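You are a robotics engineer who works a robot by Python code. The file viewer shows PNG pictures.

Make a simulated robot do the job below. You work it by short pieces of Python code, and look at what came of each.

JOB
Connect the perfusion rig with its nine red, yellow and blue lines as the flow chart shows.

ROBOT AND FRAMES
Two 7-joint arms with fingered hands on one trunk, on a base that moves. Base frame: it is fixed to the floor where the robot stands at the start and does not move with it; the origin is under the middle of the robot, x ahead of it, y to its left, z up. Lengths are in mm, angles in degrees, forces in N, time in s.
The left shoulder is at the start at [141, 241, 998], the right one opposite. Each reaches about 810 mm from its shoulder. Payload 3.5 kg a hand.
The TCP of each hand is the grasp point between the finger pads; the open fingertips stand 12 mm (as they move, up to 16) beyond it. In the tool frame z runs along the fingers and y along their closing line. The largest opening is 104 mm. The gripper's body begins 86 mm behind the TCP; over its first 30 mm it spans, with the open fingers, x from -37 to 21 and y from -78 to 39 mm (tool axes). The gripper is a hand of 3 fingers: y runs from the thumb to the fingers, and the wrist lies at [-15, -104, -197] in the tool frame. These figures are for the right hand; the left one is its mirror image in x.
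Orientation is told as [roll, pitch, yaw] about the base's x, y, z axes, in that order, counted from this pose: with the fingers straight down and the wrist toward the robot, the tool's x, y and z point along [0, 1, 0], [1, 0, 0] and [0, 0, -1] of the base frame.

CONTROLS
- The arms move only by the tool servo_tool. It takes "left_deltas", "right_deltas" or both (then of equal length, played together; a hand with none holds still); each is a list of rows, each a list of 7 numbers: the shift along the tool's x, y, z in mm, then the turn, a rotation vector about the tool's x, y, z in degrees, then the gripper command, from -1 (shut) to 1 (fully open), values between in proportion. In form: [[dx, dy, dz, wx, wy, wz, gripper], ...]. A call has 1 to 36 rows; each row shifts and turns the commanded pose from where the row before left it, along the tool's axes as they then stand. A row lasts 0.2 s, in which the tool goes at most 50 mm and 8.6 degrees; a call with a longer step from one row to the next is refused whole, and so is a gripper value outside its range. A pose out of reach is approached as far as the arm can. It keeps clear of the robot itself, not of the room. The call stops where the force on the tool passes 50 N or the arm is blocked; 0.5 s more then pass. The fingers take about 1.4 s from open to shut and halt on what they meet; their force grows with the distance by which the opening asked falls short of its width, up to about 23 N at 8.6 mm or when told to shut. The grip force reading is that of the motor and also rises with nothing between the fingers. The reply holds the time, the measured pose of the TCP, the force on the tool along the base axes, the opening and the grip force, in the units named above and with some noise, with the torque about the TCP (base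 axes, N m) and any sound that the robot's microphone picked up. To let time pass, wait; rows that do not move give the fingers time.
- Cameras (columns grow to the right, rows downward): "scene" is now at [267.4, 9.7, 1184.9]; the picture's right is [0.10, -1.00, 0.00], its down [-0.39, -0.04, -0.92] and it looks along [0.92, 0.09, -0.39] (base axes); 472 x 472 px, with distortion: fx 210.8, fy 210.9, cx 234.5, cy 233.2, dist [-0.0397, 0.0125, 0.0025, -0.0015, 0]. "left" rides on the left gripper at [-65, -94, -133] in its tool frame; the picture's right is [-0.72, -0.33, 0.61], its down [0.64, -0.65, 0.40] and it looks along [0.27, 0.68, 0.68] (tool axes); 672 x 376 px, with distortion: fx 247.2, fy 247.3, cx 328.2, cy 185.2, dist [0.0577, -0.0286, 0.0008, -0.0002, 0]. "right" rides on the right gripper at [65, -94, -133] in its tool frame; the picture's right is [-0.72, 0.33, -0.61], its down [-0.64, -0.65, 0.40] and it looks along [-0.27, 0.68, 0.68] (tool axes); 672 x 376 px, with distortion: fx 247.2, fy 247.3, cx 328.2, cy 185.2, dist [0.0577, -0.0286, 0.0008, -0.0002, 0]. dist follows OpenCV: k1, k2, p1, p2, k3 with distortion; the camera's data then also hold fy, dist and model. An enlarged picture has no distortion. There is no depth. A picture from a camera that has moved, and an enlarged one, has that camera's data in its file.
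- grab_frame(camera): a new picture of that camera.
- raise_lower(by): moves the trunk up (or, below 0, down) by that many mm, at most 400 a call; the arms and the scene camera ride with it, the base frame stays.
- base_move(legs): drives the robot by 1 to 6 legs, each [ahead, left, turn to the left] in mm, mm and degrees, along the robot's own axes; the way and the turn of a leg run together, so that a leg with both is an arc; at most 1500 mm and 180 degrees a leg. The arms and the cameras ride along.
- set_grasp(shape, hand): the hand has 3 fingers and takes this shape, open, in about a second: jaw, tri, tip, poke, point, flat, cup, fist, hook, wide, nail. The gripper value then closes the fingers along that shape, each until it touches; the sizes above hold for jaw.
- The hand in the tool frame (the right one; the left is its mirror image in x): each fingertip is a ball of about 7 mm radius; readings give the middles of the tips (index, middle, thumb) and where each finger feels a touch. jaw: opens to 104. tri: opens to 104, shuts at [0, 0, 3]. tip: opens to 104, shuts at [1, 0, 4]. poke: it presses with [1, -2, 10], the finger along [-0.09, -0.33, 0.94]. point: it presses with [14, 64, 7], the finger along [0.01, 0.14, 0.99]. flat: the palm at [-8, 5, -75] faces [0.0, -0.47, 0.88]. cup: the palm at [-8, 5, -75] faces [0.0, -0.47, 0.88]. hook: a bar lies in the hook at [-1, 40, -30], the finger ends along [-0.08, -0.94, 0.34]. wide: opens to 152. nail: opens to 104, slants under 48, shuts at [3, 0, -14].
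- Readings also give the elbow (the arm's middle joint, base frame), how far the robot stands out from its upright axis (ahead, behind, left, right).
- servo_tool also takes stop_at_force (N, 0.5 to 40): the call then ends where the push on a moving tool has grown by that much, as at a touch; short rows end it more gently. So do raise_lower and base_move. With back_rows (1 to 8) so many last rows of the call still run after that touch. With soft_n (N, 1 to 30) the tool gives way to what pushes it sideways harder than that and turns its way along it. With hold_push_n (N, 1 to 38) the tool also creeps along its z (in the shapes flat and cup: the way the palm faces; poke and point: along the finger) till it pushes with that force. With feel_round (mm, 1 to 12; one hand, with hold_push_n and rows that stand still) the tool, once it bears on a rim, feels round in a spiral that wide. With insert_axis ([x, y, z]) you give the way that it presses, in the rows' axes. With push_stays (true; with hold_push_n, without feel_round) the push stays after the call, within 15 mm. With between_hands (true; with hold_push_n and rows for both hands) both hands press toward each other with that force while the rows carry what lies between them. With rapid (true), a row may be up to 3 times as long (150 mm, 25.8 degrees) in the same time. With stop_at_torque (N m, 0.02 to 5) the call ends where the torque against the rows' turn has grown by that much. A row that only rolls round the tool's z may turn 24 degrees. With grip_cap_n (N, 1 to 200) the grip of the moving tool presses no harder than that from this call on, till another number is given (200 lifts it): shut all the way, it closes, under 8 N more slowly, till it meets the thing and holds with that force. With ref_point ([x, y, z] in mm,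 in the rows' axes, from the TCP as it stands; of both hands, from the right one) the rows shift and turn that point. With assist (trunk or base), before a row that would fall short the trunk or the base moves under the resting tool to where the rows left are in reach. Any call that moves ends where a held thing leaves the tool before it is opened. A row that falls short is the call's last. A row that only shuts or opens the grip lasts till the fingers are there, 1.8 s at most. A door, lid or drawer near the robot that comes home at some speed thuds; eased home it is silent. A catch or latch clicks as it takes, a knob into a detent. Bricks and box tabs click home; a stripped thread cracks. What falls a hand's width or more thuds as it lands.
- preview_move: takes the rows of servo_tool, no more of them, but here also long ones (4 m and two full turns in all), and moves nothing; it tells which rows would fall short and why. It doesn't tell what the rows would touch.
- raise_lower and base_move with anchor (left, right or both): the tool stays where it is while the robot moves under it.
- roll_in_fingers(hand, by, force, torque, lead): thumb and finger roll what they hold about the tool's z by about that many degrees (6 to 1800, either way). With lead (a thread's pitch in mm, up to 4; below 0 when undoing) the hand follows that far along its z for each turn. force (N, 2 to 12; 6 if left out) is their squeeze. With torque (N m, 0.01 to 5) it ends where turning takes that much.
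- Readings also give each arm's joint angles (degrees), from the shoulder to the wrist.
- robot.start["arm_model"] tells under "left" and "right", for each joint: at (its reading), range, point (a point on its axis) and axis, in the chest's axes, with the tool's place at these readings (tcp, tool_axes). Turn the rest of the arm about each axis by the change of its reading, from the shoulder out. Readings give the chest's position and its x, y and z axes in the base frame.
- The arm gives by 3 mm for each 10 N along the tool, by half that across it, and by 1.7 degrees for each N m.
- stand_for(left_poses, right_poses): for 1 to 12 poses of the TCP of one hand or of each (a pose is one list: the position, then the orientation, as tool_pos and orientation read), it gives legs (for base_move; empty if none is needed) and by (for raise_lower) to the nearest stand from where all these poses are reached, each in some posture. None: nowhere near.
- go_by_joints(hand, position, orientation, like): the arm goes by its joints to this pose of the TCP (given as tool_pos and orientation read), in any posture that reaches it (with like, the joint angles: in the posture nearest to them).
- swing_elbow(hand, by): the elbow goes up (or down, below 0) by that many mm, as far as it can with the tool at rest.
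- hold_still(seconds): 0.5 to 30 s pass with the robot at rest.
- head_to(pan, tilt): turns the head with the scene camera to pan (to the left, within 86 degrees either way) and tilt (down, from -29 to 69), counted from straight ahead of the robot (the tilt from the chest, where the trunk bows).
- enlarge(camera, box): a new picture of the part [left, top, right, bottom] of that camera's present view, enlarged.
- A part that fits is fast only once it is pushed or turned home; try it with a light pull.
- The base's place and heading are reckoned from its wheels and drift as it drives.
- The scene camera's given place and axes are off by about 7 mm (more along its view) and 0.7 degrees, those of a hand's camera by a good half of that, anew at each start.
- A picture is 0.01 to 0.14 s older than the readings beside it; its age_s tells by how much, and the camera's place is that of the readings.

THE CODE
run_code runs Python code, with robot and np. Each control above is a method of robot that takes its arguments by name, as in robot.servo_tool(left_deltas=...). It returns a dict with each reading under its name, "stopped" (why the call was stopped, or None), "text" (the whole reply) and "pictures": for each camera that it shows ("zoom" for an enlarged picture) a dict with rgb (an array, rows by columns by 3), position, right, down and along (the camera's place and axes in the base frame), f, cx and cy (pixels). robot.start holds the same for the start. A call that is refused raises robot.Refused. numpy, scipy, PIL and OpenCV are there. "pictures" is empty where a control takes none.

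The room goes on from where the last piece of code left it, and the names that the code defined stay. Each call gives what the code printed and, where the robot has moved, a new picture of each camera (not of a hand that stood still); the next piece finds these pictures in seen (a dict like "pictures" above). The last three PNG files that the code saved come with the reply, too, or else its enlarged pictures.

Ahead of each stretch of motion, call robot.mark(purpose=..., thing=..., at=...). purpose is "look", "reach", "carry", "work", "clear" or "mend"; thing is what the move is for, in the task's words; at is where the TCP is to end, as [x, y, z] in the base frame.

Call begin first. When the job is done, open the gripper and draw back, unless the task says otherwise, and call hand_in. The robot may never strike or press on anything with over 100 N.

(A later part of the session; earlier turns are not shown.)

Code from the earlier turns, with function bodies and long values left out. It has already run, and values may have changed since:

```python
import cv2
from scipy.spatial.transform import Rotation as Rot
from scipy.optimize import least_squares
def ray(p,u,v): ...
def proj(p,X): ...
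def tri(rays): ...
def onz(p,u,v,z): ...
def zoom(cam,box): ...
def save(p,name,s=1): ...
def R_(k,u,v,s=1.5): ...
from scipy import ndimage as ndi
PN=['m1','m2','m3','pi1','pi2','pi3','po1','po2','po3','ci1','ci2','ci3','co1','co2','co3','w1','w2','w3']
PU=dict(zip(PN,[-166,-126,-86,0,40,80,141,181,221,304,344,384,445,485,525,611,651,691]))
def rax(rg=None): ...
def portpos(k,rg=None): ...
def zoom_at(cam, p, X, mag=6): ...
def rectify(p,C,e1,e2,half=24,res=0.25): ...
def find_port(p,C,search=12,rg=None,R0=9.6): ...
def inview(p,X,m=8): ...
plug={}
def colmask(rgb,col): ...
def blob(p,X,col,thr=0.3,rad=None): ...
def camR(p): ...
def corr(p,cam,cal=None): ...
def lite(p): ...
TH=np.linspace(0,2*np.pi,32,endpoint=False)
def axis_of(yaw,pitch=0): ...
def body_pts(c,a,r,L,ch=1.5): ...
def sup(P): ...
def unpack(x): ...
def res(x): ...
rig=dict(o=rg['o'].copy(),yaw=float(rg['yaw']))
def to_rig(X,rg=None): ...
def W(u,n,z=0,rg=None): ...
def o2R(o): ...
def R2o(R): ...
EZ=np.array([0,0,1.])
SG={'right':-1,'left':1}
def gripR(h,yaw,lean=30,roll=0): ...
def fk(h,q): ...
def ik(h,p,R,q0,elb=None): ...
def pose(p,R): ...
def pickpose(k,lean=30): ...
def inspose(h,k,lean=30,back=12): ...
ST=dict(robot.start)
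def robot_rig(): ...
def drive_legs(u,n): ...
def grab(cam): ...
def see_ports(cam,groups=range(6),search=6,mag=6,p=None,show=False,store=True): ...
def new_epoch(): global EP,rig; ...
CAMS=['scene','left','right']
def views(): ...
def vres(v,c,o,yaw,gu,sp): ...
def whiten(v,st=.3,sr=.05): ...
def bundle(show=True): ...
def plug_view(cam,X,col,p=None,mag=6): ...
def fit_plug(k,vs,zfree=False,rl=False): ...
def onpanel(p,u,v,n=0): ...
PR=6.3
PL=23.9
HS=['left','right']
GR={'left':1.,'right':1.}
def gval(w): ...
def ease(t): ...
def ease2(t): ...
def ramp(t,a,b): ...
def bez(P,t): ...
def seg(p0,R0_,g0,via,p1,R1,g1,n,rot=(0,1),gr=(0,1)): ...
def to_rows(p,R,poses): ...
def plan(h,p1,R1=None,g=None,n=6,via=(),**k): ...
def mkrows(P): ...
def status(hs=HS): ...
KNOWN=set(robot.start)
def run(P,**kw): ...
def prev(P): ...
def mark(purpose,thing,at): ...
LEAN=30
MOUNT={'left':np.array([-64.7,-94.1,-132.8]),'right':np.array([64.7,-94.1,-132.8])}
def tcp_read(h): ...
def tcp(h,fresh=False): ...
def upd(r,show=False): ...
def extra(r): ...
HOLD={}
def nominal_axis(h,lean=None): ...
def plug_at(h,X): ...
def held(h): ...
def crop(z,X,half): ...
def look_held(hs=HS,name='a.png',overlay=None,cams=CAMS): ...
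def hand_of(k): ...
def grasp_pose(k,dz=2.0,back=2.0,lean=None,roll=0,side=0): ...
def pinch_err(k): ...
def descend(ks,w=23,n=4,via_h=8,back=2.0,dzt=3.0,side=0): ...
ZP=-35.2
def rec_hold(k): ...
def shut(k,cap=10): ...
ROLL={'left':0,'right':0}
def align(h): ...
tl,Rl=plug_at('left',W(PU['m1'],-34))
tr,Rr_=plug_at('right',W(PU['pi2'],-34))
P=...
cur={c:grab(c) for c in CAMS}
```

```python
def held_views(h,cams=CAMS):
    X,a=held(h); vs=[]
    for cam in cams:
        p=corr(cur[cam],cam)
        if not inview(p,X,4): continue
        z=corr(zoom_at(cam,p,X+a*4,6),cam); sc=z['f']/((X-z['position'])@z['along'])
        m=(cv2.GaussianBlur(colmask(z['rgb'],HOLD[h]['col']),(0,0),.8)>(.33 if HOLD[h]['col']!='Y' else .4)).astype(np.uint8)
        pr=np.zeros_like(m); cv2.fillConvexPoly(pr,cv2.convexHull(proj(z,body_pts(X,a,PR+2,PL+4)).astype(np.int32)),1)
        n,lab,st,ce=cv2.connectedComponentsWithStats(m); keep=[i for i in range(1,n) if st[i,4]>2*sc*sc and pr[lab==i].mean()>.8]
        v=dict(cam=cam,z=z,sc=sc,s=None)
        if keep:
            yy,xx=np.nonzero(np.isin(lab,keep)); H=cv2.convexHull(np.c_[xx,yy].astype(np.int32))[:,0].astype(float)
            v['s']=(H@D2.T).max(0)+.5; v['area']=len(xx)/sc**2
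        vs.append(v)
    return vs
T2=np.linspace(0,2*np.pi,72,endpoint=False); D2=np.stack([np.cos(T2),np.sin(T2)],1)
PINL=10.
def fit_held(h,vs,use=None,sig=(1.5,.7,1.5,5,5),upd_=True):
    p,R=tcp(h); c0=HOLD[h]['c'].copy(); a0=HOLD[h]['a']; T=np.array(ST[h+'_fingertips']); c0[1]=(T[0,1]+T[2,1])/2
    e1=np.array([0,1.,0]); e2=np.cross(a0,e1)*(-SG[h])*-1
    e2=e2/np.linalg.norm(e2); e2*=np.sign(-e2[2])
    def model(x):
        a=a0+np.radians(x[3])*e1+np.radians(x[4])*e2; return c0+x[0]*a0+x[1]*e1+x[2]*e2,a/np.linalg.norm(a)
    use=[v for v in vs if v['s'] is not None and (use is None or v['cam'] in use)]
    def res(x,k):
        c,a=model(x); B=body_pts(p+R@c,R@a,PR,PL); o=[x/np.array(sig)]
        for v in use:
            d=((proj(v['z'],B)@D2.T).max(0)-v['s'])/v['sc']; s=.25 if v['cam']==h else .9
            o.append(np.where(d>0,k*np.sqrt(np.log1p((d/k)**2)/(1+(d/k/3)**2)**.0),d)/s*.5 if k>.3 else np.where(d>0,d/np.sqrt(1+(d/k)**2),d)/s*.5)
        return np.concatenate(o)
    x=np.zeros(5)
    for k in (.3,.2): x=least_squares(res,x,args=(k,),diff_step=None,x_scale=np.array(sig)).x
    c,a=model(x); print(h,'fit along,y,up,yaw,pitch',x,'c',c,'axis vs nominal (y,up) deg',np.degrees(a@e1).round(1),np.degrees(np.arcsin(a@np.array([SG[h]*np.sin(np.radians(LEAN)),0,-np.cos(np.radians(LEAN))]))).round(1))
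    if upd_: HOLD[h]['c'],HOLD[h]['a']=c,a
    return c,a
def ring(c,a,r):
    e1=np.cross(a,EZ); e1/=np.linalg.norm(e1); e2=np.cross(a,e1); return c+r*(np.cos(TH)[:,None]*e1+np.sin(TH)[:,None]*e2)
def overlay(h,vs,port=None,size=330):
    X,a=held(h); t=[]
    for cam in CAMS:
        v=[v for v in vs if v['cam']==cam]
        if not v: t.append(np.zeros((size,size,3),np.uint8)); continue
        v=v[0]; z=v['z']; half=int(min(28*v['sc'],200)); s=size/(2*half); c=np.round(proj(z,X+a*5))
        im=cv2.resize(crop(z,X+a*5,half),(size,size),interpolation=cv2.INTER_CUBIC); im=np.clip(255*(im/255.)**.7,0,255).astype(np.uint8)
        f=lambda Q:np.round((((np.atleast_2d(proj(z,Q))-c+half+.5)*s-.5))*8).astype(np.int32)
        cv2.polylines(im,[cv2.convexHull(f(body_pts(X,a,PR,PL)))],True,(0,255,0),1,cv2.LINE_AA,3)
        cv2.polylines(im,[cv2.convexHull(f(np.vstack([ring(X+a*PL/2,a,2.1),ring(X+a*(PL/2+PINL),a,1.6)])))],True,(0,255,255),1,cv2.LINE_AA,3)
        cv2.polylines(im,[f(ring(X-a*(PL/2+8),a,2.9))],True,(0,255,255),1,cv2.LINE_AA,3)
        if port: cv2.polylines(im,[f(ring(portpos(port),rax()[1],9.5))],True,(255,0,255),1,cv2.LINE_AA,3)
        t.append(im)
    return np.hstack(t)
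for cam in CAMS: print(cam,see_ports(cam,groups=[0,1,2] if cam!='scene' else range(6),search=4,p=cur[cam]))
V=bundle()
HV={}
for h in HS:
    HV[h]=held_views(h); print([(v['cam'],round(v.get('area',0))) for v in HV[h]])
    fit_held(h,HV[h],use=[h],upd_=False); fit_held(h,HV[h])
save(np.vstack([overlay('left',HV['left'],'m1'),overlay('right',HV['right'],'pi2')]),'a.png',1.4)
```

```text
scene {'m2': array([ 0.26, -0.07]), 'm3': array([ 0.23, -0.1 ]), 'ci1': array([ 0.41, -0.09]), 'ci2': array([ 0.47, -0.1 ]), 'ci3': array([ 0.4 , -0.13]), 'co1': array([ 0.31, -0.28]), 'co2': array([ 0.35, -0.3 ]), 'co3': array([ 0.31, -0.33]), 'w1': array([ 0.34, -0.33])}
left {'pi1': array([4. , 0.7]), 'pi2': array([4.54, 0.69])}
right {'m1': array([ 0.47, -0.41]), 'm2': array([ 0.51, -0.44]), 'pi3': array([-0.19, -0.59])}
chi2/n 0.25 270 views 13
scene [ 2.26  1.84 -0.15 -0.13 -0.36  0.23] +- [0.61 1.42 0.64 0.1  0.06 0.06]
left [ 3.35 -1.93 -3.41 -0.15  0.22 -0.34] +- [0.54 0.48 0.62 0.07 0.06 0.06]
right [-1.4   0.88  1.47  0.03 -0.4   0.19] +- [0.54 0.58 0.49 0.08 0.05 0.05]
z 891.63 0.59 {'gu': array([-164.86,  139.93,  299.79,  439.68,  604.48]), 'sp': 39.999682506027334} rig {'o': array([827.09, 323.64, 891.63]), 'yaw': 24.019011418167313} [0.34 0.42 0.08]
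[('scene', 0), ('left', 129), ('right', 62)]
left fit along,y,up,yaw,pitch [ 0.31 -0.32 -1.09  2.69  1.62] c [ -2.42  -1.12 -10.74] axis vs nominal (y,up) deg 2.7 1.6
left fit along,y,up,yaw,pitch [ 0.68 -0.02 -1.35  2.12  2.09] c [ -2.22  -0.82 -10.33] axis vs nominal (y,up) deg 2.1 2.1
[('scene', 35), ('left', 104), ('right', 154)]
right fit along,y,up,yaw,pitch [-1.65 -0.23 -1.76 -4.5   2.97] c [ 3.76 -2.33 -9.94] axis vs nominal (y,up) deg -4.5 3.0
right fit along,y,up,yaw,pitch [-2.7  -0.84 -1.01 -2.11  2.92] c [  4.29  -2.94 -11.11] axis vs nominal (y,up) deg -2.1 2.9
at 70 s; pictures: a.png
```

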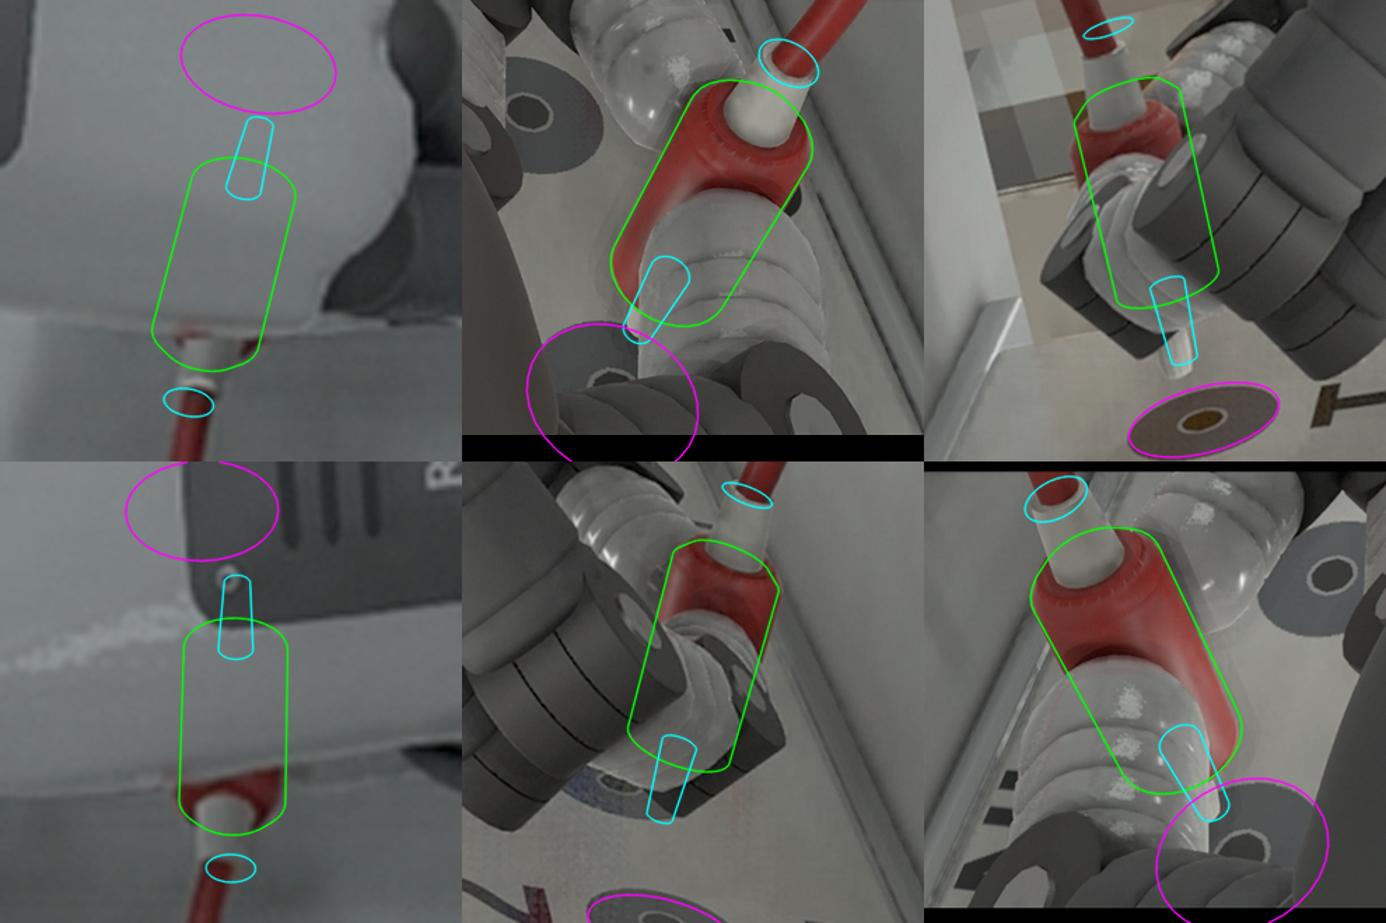

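```python
v=plug_view('right',W(*plug['Y1l']['r']),'Y',cur['right'])
k='Y1l'
def res(x):
    B=body_pts(W(x[0],x[1],ZP),axis_of(x[2]+rig['yaw']),x[3],x[4],x[5]); return (sup(proj(v['z'],B))-v['s'])/v['sc']
f=least_squares(res,[81,-111,101,6.2,24,1.5],loss='cauchy',f_scale=.1); print(f.x,np.median(abs(f.fun)),v['sc'])
x=f.x; C=W(x[0],x[1],ZP); a=axis_of(x[2]+rig['yaw'])
view=(C-v['z']['position']); e2=np.cross(view,a); e2/=np.linalg.norm(e2)
z=corr(zoom_at('right',corr(cur['right'],'right'),C,2.4),'right')
im,g=rectify(z,C,a,e2,half=30,res=.06); im=im[300:700].copy()
for t in range(-30,31,2):
    j=int((t+30)/.06); cv2.line(im,(j,190),(j,210 if t%10 else 230),(255,255,255),1)
for t in range(-8,9,1):
    j=int(200+t/.06); cv2.line(im,(880,j),(890 if t%2 else 900,j),(255,255,255),1)
print('view angle to axis',np.degrees(np.arccos(view@a/np.linalg.norm(view))))
save(im,'a.png',1.3)
```

```text
[  81.46 -110.86  103.14    6.46   24.19    1.95] 0.06232314621560377 5.456403381641695
view angle to axis 70.46854988156545
at 70 s; pictures: a.png
```

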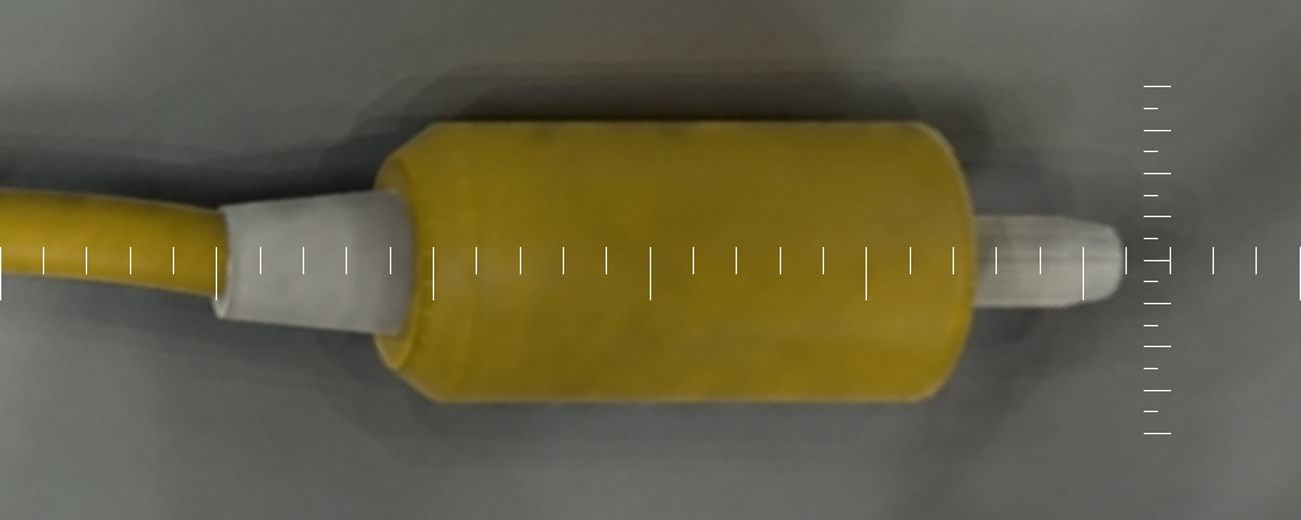

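```python
PR=6.43; PL=24.1; PINL=9.
body_pts.__defaults__=(1.8,)
def fit_held(h,vs,use=None,sig=(2,.8,1.5,5,5),upd_=True,quiet=False):
    p,R=tcp(h); c0=HOLD[h].setdefault('c0',HOLD[h]['c'].copy()).copy(); a0=nominal_axis(h); T=np.array(ST[h+'_fingertips']); c0[1]=(T[0,1]+T[2,1])/2
    e1=np.array([0,1.,0]); e2=np.array([SG[h]*np.sin(np.radians(LEAN)),0,-np.cos(np.radians(LEAN))])
    def model(x):
        a=a0+np.radians(x[3])*e1+np.radians(x[4])*e2; return c0+x[0]*a0+x[1]*e1+x[2]*e2,a/np.linalg.norm(a)
    use=[v for v in vs if v['s'] is not None and (use is None or v['cam'] in use)]
    def res(x,m):
        c,a=model(x); B=body_pts(p+R@c,R@a,PR,PL); o=[x/np.array(sig)]
        for v in use:
            d=((proj(v['z'],B)@D2.T).max(0)-v['s'])/v['sc']; s={h:.2,'scene':1.5}.get(v['cam'],.6); k=s*m
            o.append(np.where(d>0,d/np.sqrt(1+(d/k)**2),d)/s*.6)
        return np.concatenate(o)
    ry=c0-MOUNT[h]; ry/=np.linalg.norm(ry); best=None
    for t in (-3,0,3):
        x=np.r_[t*ry@a0,t*ry@e1,t*ry@e2,0,0]
        for m in (2.5,1.2): f=least_squares(res,x,args=(m,),x_scale=np.array(sig),max_nfev=25); x=f.x
        if best is None or f.cost<best.cost: best=f
    x=best.x; c,a=model(x)
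    if not quiet: print(h,'fit along,y,up,yaw,pitch',x,'c',c,'cost',round(best.cost,1))
    if upd_: HOLD[h]['c'],HOLD[h]['a']=c,a
    return c,a
HOLD['left']['c0']=np.array([-2.14,-1,-11.3]); HOLD['right']['c0']=np.array([1.45,-1.8,-10.6])
def overlay(h,vs,port=None,size=330):
    X,a=held(h); t=[]
    for cam in CAMS:
        v=[v for v in vs if v['cam']==cam]
        if not v: t.append(np.zeros((size,size,3),np.uint8)); continue
        v=v[0]; z=v['z']; half=int(min(28*v['sc'],200)); s=size/(2*half); c=np.round(proj(z,X+a*4))
        im=cv2.resize(crop(z,X+a*4,half),(size,size),interpolation=cv2.INTER_CUBIC); im=np.clip(255*(im/255.)**.7,0,255).astype(np.uint8)
        f=lambda Q:np.round((((np.atleast_2d(proj(z,Q))-c+half+.5)*s-.5))*8).astype(np.int32)
        cv2.polylines(im,[cv2.convexHull(f(body_pts(X,a,PR,PL)))],True,(0,255,0),1,cv2.LINE_AA,3)
        cv2.polylines(im,[cv2.convexHull(f(np.vstack([ring(X+a*12,a,2.1),ring(X+a*18.5,a,2.1),ring(X+a*21,a,1.5)])))],True,(0,255,255),1,cv2.LINE_AA,3)
        cv2.polylines(im,[f(ring(X-a*20,a,2.6))],True,(0,255,255),1,cv2.LINE_AA,3)
        if port:
            for rr in (9.5,2.6): cv2.polylines(im,[f(ring(portpos(port),rax()[1],rr))],True,(255,0,255),1,cv2.LINE_AA,3)
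        t.append(im)
    return np.hstack(t)
for h in HS:
    HV[h]=held_views(h)
    fit_held(h,HV[h],use=[h],upd_=False); fit_held(h,HV[h])
    X,a=held(h); print('pin tip',to_rig(X+a*21),'axis',to_rig(rig['o']+a*57.3))
save(np.vstack([overlay('left',HV['left'],'m1'),overlay('right',HV['right'],'pi2')]),'a.png',1.4)
```

```text
left fit along,y,up,yaw,pitch [ 0.2  -0.14 -0.83  3.22  0.99] c [ -2.38  -0.94 -10.49] cost 7.1
left fit along,y,up,yaw,pitch [ 1.88  1.23 -1.86  1.69  2.3 ] c [-1.44  0.43 -8.75] cost 21.3
pin tip [-162.03   -8.96   -1.33] axis [ 1.36 57.24  2.17]
right fit along,y,up,yaw,pitch [-1.76 -0.25 -1.8  -4.51  2.43] c [ 3.88 -2.35 -9.92] cost 8.9
right fit along,y,up,yaw,pitch [-2.79 -1.08 -1.17 -3.78  1.79] c [  4.45  -3.18 -10.98] cost 30.9
pin tip [ 44.78 -14.74   1.74] axis [ 4.17 57.11  2.06]
at 70 s; pictures: a.png
```

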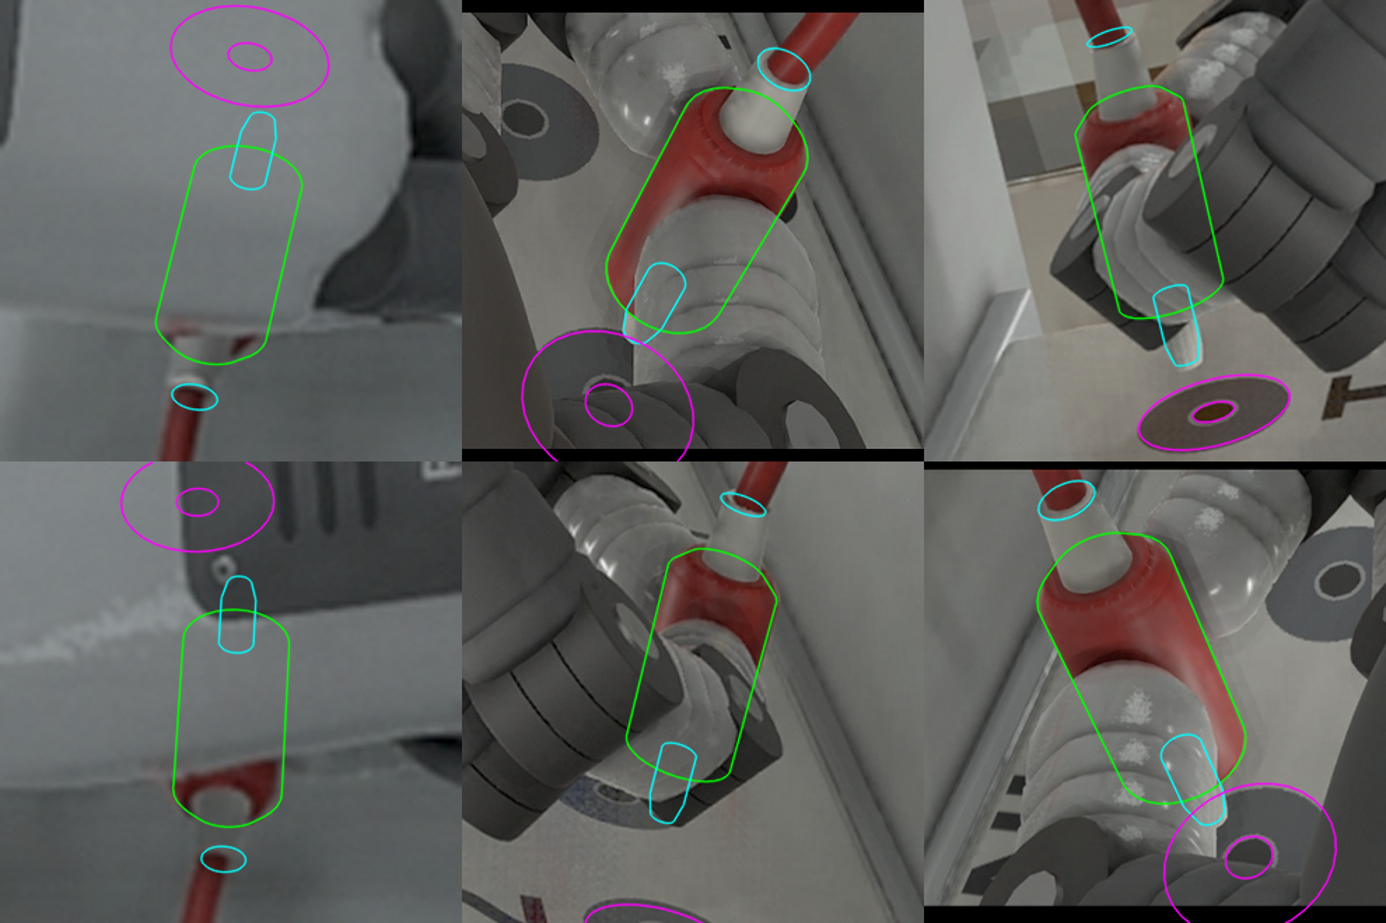

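```python
def tipinfo(h,port):
    X,a=held(h); q=to_rig(X+a*21)-np.array([PU[port],0,0]); print(h,'pin tip rel port (u,n,z)',q); return q
def ins_poses(h,port,depths,off=(0,0)):
    return [(*plug_at(h,W(PU[port]+off[0],d-21,off[1])),-1) for d in depths]
mark('work','left plug of the first red line into MEDIUM OUT 1',plug_at('left',W(PU['m1'],-12))[0])
r=run({'left':ins_poses('left','m1',[-6,-4,-2,0,2,4])},stop_at_force=2.5); status(['left']); tipinfo('left','m1')
cur={c:grab(c) for c in CAMS}; HV['left']=held_views('left')
save(overlay('left',HV['left'],'m1'),'a.png',1.4)
```

```text
STOPPED: stopped in row 6 (left hand): the force on the tool changed by as much as was asked; the commanded pose now lies on the row's line, as far along as the tool got
  > left_touch: [[-0.4, 5.2, -9.0], -, [-1.4, -7.1, -11.0]]
  > right_touch: [[1.2, 3.2, -10.8], -, [1.6, -8.4, -11.0]]
left rig [-165.03  -14.16   -7.76] F [ 1.77 -1.44 -1.  ] w 7.4 gf 16.3 tips [[-3.3, 9.8, -13.8], [8.5, -2.2, -58.8], [-2.2, -12.5, -14.9]] q [96, 31, -141, 74, 18, 16, 34]
left pin tip rel port (u,n,z) [ 0.53  1.49 -0.65]
at 72 s; pictures: scene, left, a.png
```

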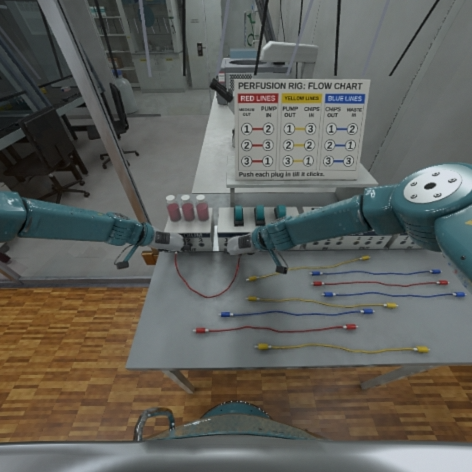

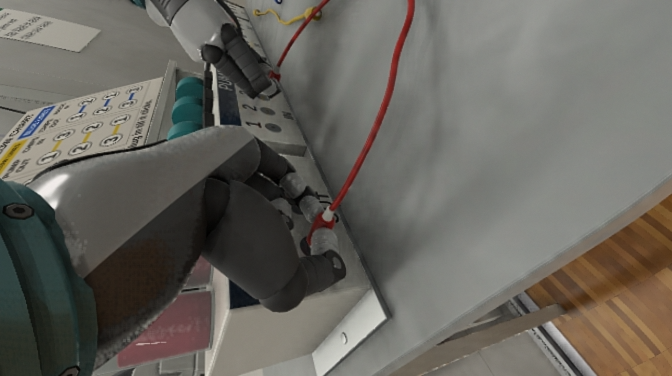

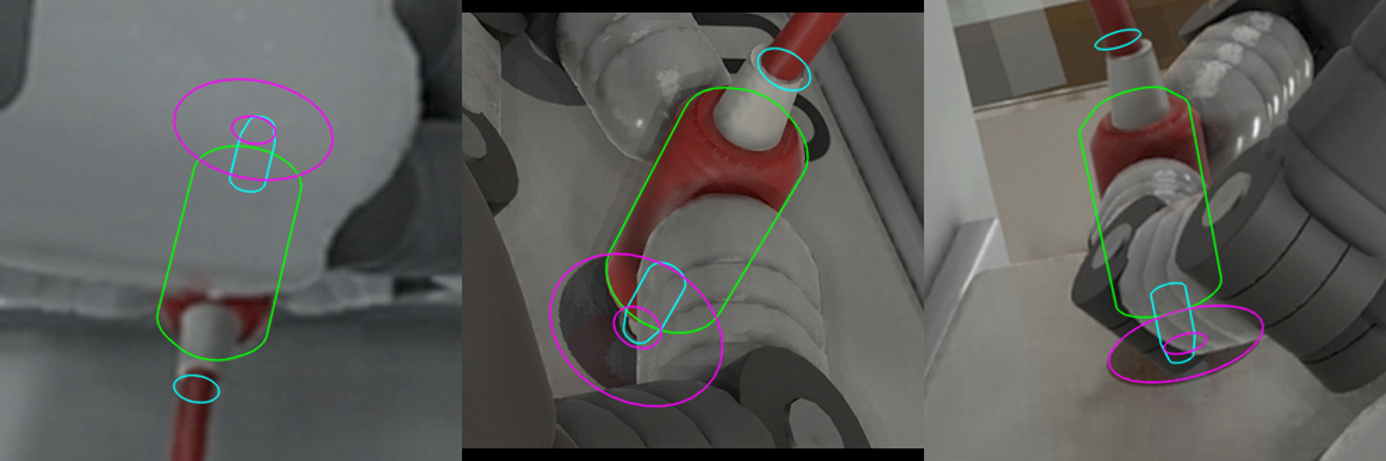

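```python
def step(h,dl,n=1):
    p,R=tcp(h); eu,en=rax(); d=dl[0]*eu+dl[1]*en+dl[2]*EZ
    return [(p+d*i/n,R,GR[h]) for i in range(1,n+1)]
p,R=tcp('left'); eu,en=rax(); o=p+0.8*eu-0.4*EZ
r=run({'left':[(o+en*d,R,-1) for d in (1,2.5,4,5.5,7,8.5)]},stop_at_force=7); status(['left']); tipinfo('left','m1')
cur={c:grab(c) for c in CAMS}; HV['left']=held_views('left')
save(overlay('left',HV['left'],'m1'),'a.png',1.4)
```

```text
STOPPED: stopped in row 6 (left hand): the force on the tool changed by as much as was asked; the commanded pose now lies on the row's line, as far along as the tool got
  > left_touch: [[-1.3, 5.2, -9.8], -, [-1.2, -6.9, -9.6]]
  > right_touch: [[1.2, 3.9, -9.9], -, [2.2, -7.9, -11.4]]
left rig [-164.39   -9.45   -7.61] F [-1.2 -2.2  0.7] w 6.7 gf 22.6 tips [[-3.8, 11.0, -14.3], [8.5, -2.2, -58.8], [-3.3, -11.3, -14.6]] q [94, 31, -139, 72, 13, 17, 39]
left pin tip rel port (u,n,z) [ 1.19  6.2  -0.5 ]
at 74 s; pictures: scene, left, a.png
```

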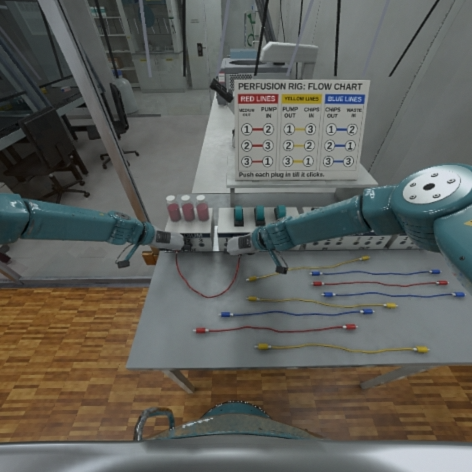

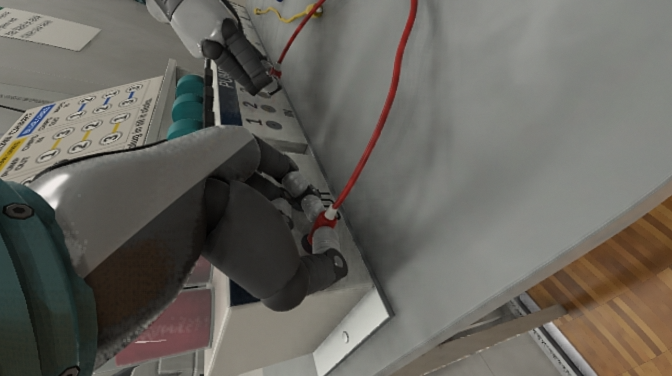

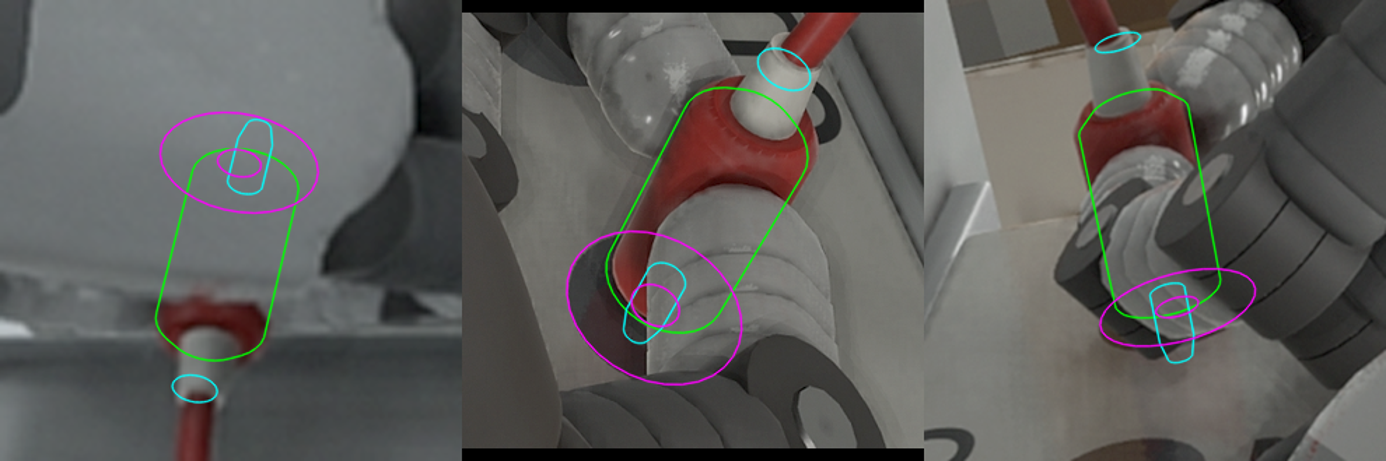

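```python
p,R=tcp('left'); o=p-0.4*eu+0.2*EZ
r=run({'left':[(o+en*d,R,-1) for d in (1,2,3,4,5,6,7)]},stop_at_force=14); status(['left']); tipinfo('left','m1')
print([k for k in r if k not in KNOWN])
cur={c:grab(c) for c in CAMS}; HV['left']=held_views('left')
save(overlay('left',HV['left'],'m1'),'a.png',1.4)
```

```text
> left_touch: [[-0.9, 4.6, -10.4], -, [-2.3, -6.9, -10.0]]
  > right_touch: [[1.4, 4.6, -9.9], -, [2.3, -8.0, -11.2]]
  > heard: snap
left rig [-163.89   -4.99   -8.73] F [-1.51 -8.3   2.  ] w 7.2 gf 22.8 tips [[-3.8, 11.0, -14.3], [8.5, -2.2, -58.8], [-3.3, -11.3, -14.6]] q [94, 30, -139, 70, 13, 18, 39]
left pin tip rel port (u,n,z) [ 1.73 10.67 -1.66]
['left_touch', 'right_touch', "left joints allow a turn about the tool's z of", 'heard']
at 76 s; pictures: scene, left, a.png
```

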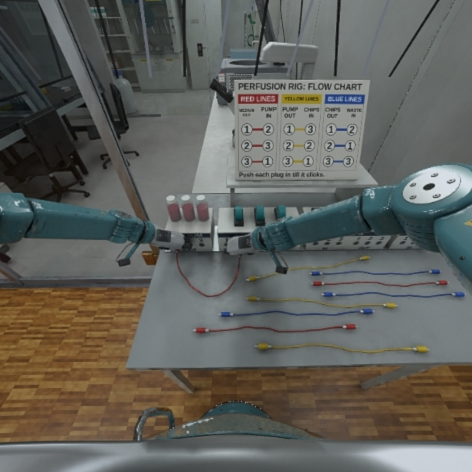

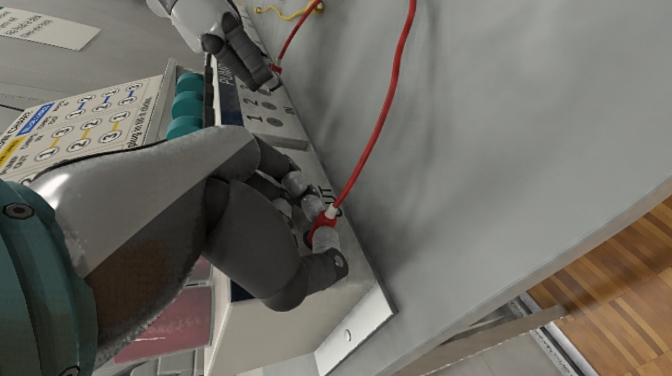

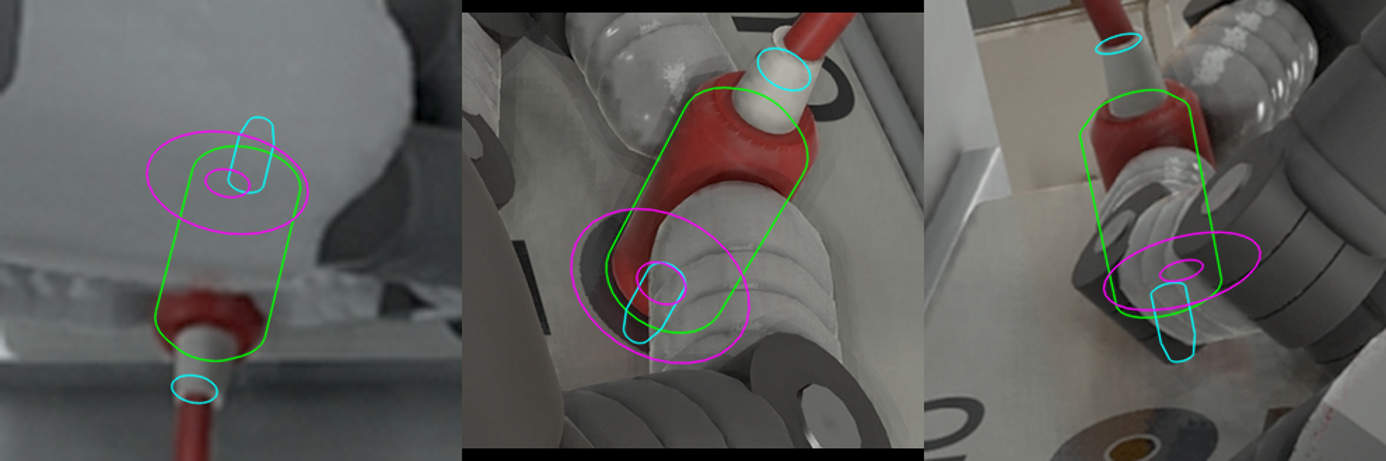

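```python
def Frig(h,mean=True):
    f=ST.get(h+'_mean force') if mean and h+'_mean force' in ST['text'] else ST[h+'_wrist_force']
    return np.array([np.array(f)@a for a in (*rax(),EZ)])
p,R=tcp('left'); P={'left':[(p-en*2,R,-1),(p-en*3.8,R,-1),(p-en*3.8,R,-1),(p-en*3.8,R,-1)]}
r=run(P); print('pull',Frig('left')); tipinfo('left','m1')
cur={c:grab(c) for c in CAMS}; HV['right']=held_views('right'); fit_held('right',HV['right'],use=['right'],upd_=False); fit_held('right',HV['right']); tipinfo('right','pi2')
save(overlay('right',HV['right'],'pi2'),'a.png',1.4)
```

```text
> left_mean force: [-1.83, -0.08, 1.86]
  > left_touch: [[-1.6, 4.7, -9.9], -, [-2.0, -7.2, -9.4]]
  > right_mean force: [-0.18, 0.02, -0.28]
  > right_touch: [[1.0, 4.1, -9.2], -, [2.6, -8.0, -11.9]]
pull [-0.67 -1.7   1.86]
left pin tip rel port (u,n,z) [ 1.99  9.46 -1.31]
right fit along,y,up,yaw,pitch [-1.07 -0.15 -1.65 -1.59  3.15] c [ 3.21 -2.2  -9.7 ] cost 7.8
right fit along,y,up,yaw,pitch [-3.7  -1.5  -0.88 -8.48  8.74] c [  5.09  -3.55 -11.68] cost 42.9
right pin tip rel port (u,n,z) [  8.12 -16.12   5.81]
at 76 s; pictures: scene, a.png
```

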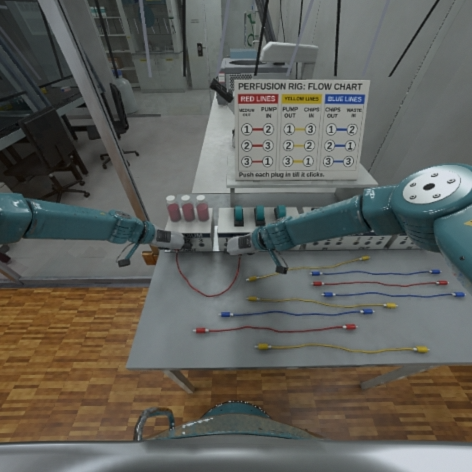

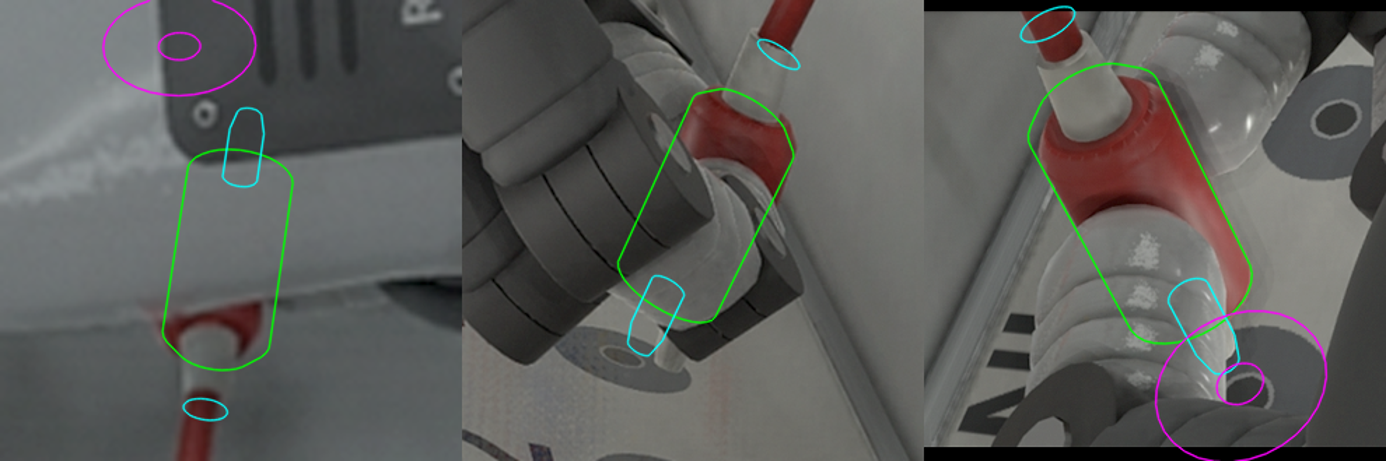

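```python
def own_view(h,p=None):
    X,a=held(h); col=HOLD[h]['col']; p=corr(p or grab(h),h)
    z0=zoom_at(h,p,X+a*1,5); z=corr(z0,h); sc=z['f']/((X-z['position'])@z['along'])
    m=(cv2.GaussianBlur(colmask(z['rgb'],col),(0,0),.8)>{'R':.3,'Y':.36,'B':.3}[col]).astype(np.uint8)
    pr=np.zeros_like(m); cv2.fillConvexPoly(pr,cv2.convexHull(proj(z,body_pts(X,a,PR+2.5,PL+6)).astype(np.int32)),1)
    n,lab,st,ce=cv2.connectedComponentsWithStats(m); keep=[i for i in range(1,n) if st[i,4]>2*sc*sc and pr[lab==i].mean()>.8]
    v=dict(cam=h,z=z,sc=sc,s=None,cs=None)
    if keep:
        yy,xx=np.nonzero(np.isin(lab,keep)); H=cv2.convexHull(np.c_[xx,yy].astype(np.int32))[:,0].astype(float); v['s']=(H@D2.T).max(0)+.5
    e=proj(z,X-a*20); d=proj(z,X)-e; d/=np.linalg.norm(d)
    yy,xx=np.nonzero((lab>0)&~np.isin(lab,keep)); Q=np.c_[xx,yy]; near=np.linalg.norm(Q-e,axis=1)<6*sc
    if near.sum()>20:
        i=np.bincount(lab[yy[near],xx[near]]).argmax(); Q=Q[near&(lab[yy,xx]==i)]
        v['ci']=np.nonzero(D2@d>np.cos(np.radians(60)))[0]; v['cs']=(Q@D2[v['ci']].T).max(0)+.5
    return v
def fit_own(h,v,sig=(2,.7,1.2,5,5),quiet=False):
    p,R=tcp(h); c0=HOLD[h].setdefault('c0',HOLD[h]['c'].copy()).copy(); a0=nominal_axis(h); T=np.array(ST[h+'_fingertips']); c0[1]=(T[0,1]+T[2,1])/2
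    e1=np.array([0,1.,0]); e2=np.array([SG[h]*np.sin(np.radians(LEAN)),0,-np.cos(np.radians(LEAN))])
    def model(x):
        a=a0+np.radians(x[3])*e1+np.radians(x[4])*e2; return c0+x[0]*a0+x[1]*e1+x[2]*e2,a/np.linalg.norm(a)
    def res(x,k):
        c,a=model(x); C,A=p+R@c,R@a; o=[x/np.array(sig)]
        d=((proj(v['z'],body_pts(C,A,PR,PL))@D2.T).max(0)-v['s'])/v['sc']; o.append(np.where(d>0,d/np.sqrt(1+(d/k)**2),d)/.2*.6)
        if v['cs'] is not None:
            d=((proj(v['z'],ring(C-A*20,A,1.95))@D2[v['ci']].T).max(0)-v['cs'])/v['sc']; o.append(d/np.sqrt(1+(d/(3*k))**2)/.2*.5)
        return np.concatenate(o)
    x=np.zeros(5)
    for k in (1.,.4,.22): f=least_squares(res,x,args=(k,),x_scale=np.array(sig),max_nfev=30); x=f.x
    HOLD[h]['c'],HOLD[h]['a']=model(x)
    if not quiet: print(h,'fit along,y,up,yaw,pitch',x,'c',HOLD[h]['c'],'cost',round(f.cost,1),'cord',v['cs'] is not None)
    return x
def local_port(z,k):
    # offset (du,dz) of the partly hidden disc, from its visible rim
    eu,en=rax(); res=.1; im,g=rectify(z,portpos(k),eu,-EZ,half=16,res=res); gs=cv2.GaussianBlur(im.astype(np.float32).mean(2),(0,0),2)
    bg=np.percentile(gs,80); P=[]; rs=np.arange(6.5,13,.1)
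    for q in np.linspace(0,2*np.pi,90,endpoint=False):
        w=ndi.map_coordinates(gs,[(rs*np.sin(q)+16)/res,(rs*np.cos(q)+16)/res],order=1); d=np.gradient(w); j=d[6:-6].argmax()+6
        if d[j]>0.6 and w[j+6]>1.25*w[j-6] and w.min()>8: P.append([rs[j]*np.cos(q),rs[j]*np.sin(q),np.cos(q),np.sin(q)])
    P=np.array(P)
    if len(P)<12: return None
    G=np.arange(-3,3.01,.1); A,B=np.meshgrid(G,G); E=np.hypot(P[:,0]-A[...,None],P[:,1]-B[...,None])-9.55
    Sx=np.exp(-(E/.2)**2).sum(2); j,i=np.unravel_index(Sx.argmax(),Sx.shape); inl=abs(E[j,i])<.3
    f=least_squares(lambda x:np.hypot(P[inl,0]-x[0],P[inl,1]-x[1])-9.55,[G[i],G[j]]); ev=np.linalg.eigvalsh(P[inl,2:].T@P[inl,2:])[0]
    return np.array([f.x[0],-f.x[1]]),int(inl.sum()),round(float(ev),1)
HOLD['right']['c']=np.array([3.2,-2.2,-10]); HOLD['right']['a']=nominal_axis('right')
v=own_view('right'); fit_own('right',v); tipinfo('right','pi2')
zp_=corr(zoom_at('right',corr(cur['right'],'right'),portpos('pi2'),2.2),'right')
for k in ['pi1','pi2','pi3']: print(k,local_port(zp_,k))
save(overlay('right',[v],'pi2',500)[:,1000:],'a.png',1.4)
```

```text
right fit along,y,up,yaw,pitch [-1.03 -0.14 -1.7  -2.8   3.89] c [ 3.2  -2.19 -9.64] cost 7.8 cord True
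right pin tip rel port (u,n,z) [  4.76 -13.03   3.31]
pi1 (array([2.01, 1.22]), 33, 7.1)
pi2 (array([2.01, 1.04]), 22, 4.0)
pi3 (array([1.71, 1.03]), 90, 45.0)
at 76 s; pictures: a.png
```

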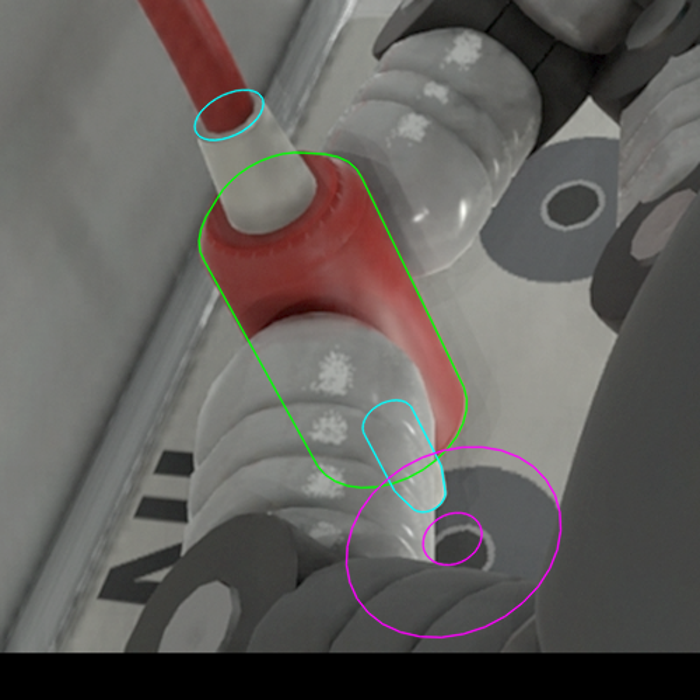

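```python
print(ST['robot x, y, heading'],ST['chest position'],ST['chest axes'])
print(see_ports('scene',store=False))
for k in ['Y1l','Y2l','B3l','R3l','R3r','R2l']:
    v_=plug_view('scene',W(*plug[k]['r']),k[0]); print(k,plug[k]['r'],fit_plug(k,[v_])[0][:3])
```

```text
[295.0, 64.9, 23.5] [319.5, 73.9, 1279.6] [[0.9147, 0.397, -0.0758], [-0.3981, 0.9173, 0.0], [0.0695, 0.0302, 0.9971]]
{'m3': array([ 0.01, -0.39]), 'ci1': array([-0.05, -0.23]), 'ci2': array([ 0.02, -0.29]), 'ci3': array([-0.1, -0.3]), 'co1': array([-0.18, -0.45]), 'co2': array([-0.14, -0.46]), 'co3': array([-0.19, -0.47]), 'w1': array([-0.24, -0.48])}
Y1l [  81.33 -110.82  -35.2 ] [  81.1  -110.98  103.22]
Y2l [  76.08 -178.18  -35.2 ] [  76.19 -178.47   85.93]
B3l [  -0.72 -223.12  -35.2 ] [  -0.57 -223.39   90.31]
R3l [ -64.77 -264.91  -35.2 ] [ -64.73 -265.18   90.34]
R3r [ 331.37 -262.66  -35.2 ] [ 331.19 -262.66  -88.59]
R2l [ 279.33 -131.65  -35.2 ] [ 279.21 -131.83   90.44]
at 76 s; pictures: 378_zoom.png, 380_zoom.png, 382_zoom.png
```

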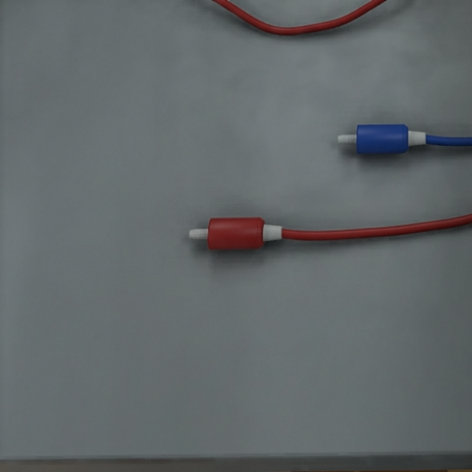

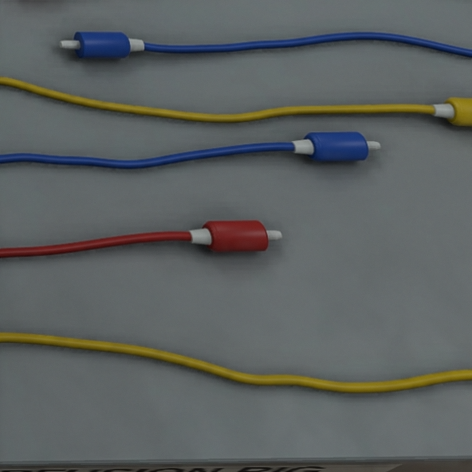

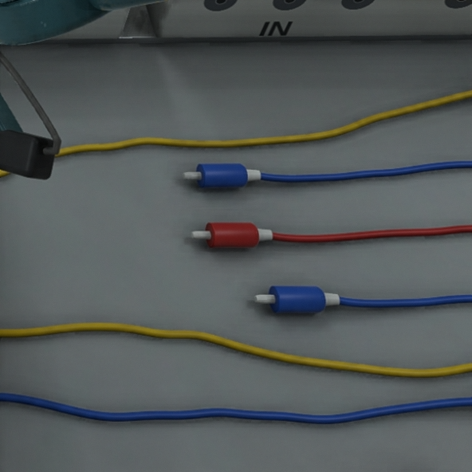

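```python
p,R=tcp('left'); o=p+0.3*eu*-1+0.4*EZ
r=run({'left':[(o-en*2.2,R,-1)]*3}); print('pull',Frig('left')); tipinfo('left','m1')
def local_off(h,port,show=True):
    p=corr(grab(h),h); i=PN.index(port); ks=[k for k in PN[max(0,i-2):i+3] if abs(PU[k]-PU[port])<=85 and inview(p,portpos(k),10)]
    z=corr(zoom_at(h,p,portpos(port),2.0),h); A=[];b=[]
    for k in ks:
        if not inview(z,portpos(k),25): continue
        f=local_port(z,k)
        if f is None or f[1]<15 or f[2]<1.5: continue
        d=to_rig(portpos(k))-to_rig(z['position']); w=min(1,np.sqrt(f[2]/10))/(1+abs(PU[k]-PU[port])/80)
        if show: print('   ',k,f)
        A+= [w*np.array([1,-d[0]/d[1],0]),w*np.array([0,-d[2]/d[1],1])]; b+=[w*f[0][0],w*f[0][1]]
    if not b: print('no port seen'); return None
    A=np.vstack([np.array(A)/.15,np.eye(3)/1.2]); b=np.r_[np.array(b)/.15,0,0,0]
    x=least_squares(lambda x:A@x-b,np.zeros(3),loss='soft_l1').x
    if show: print(h,port,'offset u,n,z',x)
    return x
off=local_off('right','pi2')
def ins_poses(h,port,depths,off=(0,0,0)):
    return [(*plug_at(h,W(PU[port]+off[0],d-21+off[1],off[2])),-1) for d in depths]
mark('work','right plug of the first red line into PUMP IN 2',plug_at('right',W(PU['pi2'],-12))[0])
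r=run({'right':ins_poses('right','pi2',[-8,-5,-2.5,0,2,4,5.5],off)},stop_at_force=4); status(['right']); tipinfo('right','pi2')
print(local_off('right','pi2'))
v=own_view('right'); save(overlay('right',[v],'pi2',500)[:,1000:],'a.png',1.4)
```

```text
> left_mean force: [1.02, 1.38, 0.03]
  > left_touch: [[-1.2, 5.7, -9.6], -, [-0.5, -7.0, -11.2]]
  > right_mean force: [-0.09, 0.37, 0.01]
  > right_touch: [[1.1, 3.7, -9.5], -, [1.9, -7.9, -10.9]]
pull [-0.85  1.49  0.03]
left pin tip rel port (u,n,z) [-0.12  8.27 -1.48]
    pi1 (array([ 0.71, -0.31]), 32, 7.2)
    pi2 (array([ 1.  , -0.37]), 22, 3.9)
    pi3 (array([ 1.21, -0.23]), 90, 45.0)
right pi2 offset u,n,z [ 1.34 -0.58 -0.01]
STOPPED: stopped in row 7 (right hand): the force on the tool changed by as much as was asked; the commanded pose now lies on the row's line, as far along as the tool got
  > left_touch: [[-0.5, 5.1, -10.3], -, [-1.2, -7.0, -10.5]]
  > right_touch: [[0.2, 4.3, -8.7], -, [-1.0, -8.3, -8.8]]
right rig [38.12 -9.18 -9.69] F [ 0.44 -2.93  0.6 ] w 5.0 gf 22.5 tips [[3.7, 8.9, -13.1], [-8.4, -2.1, -58.8], [2.7, -12.6, -14.6]] q [94, 5, -142, 61, 16, 13, 52]
right pin tip rel port (u,n,z) [ 0.6   4.85 -2.48]
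    pi1 (array([ 1.79, -0.45]), 16, 2.1)
    pi2 (array([ 1.75, -0.59]), 38, 15.6)
    pi3 (array([ 1.32, -0.41]), 66, 25.9)
right pi2 offset u,n,z [ 1.03  0.79 -1.04]
[ 1.03  0.79 -1.04]
at 80 s; pictures: scene, right, a.png
```

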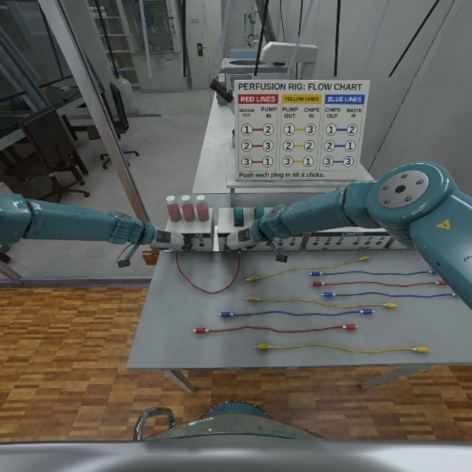

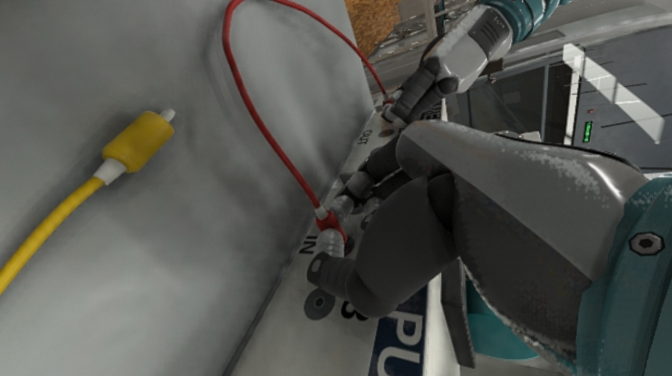

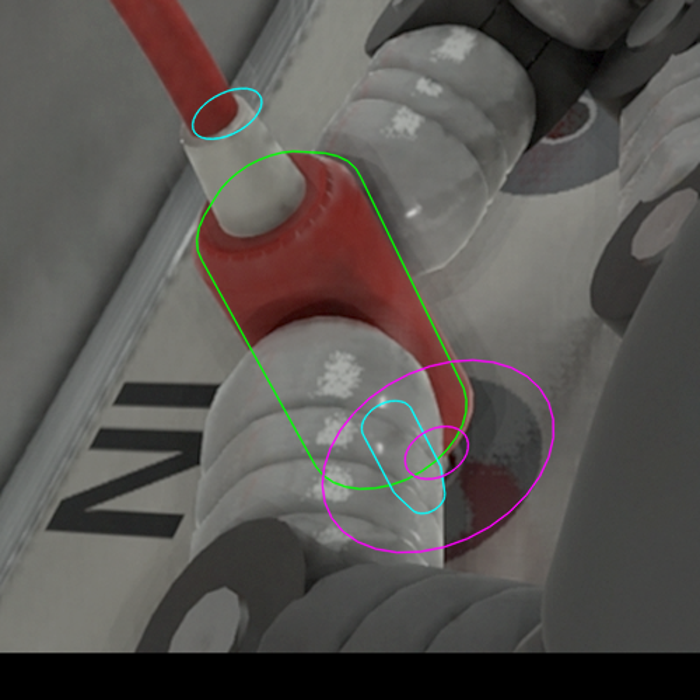

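```python
Hs=dict(HOLD['right']); fit_own('right',v); q=tipinfo('right','pi2'); X,a=held('right'); print('axis',to_rig(rig['o']+a*57.3),'centre',to_rig(X)-[PU['pi2'],0,0])
save(overlay('right',[v],'pi2',500)[:,1000:],'a.png',1.4)
```

```text
right fit along,y,up,yaw,pitch [-1.72 -1.39 -0.78 -2.92  7.98] c [  3.33  -3.24 -10.79] cost 15.7 cord True
right pin tip rel port (u,n,z) [ 1.72  4.23 -0.03]
axis [-0.09 57.17  3.87] centre [  1.75 -16.72  -1.45]
at 80 s; pictures: a.png
```

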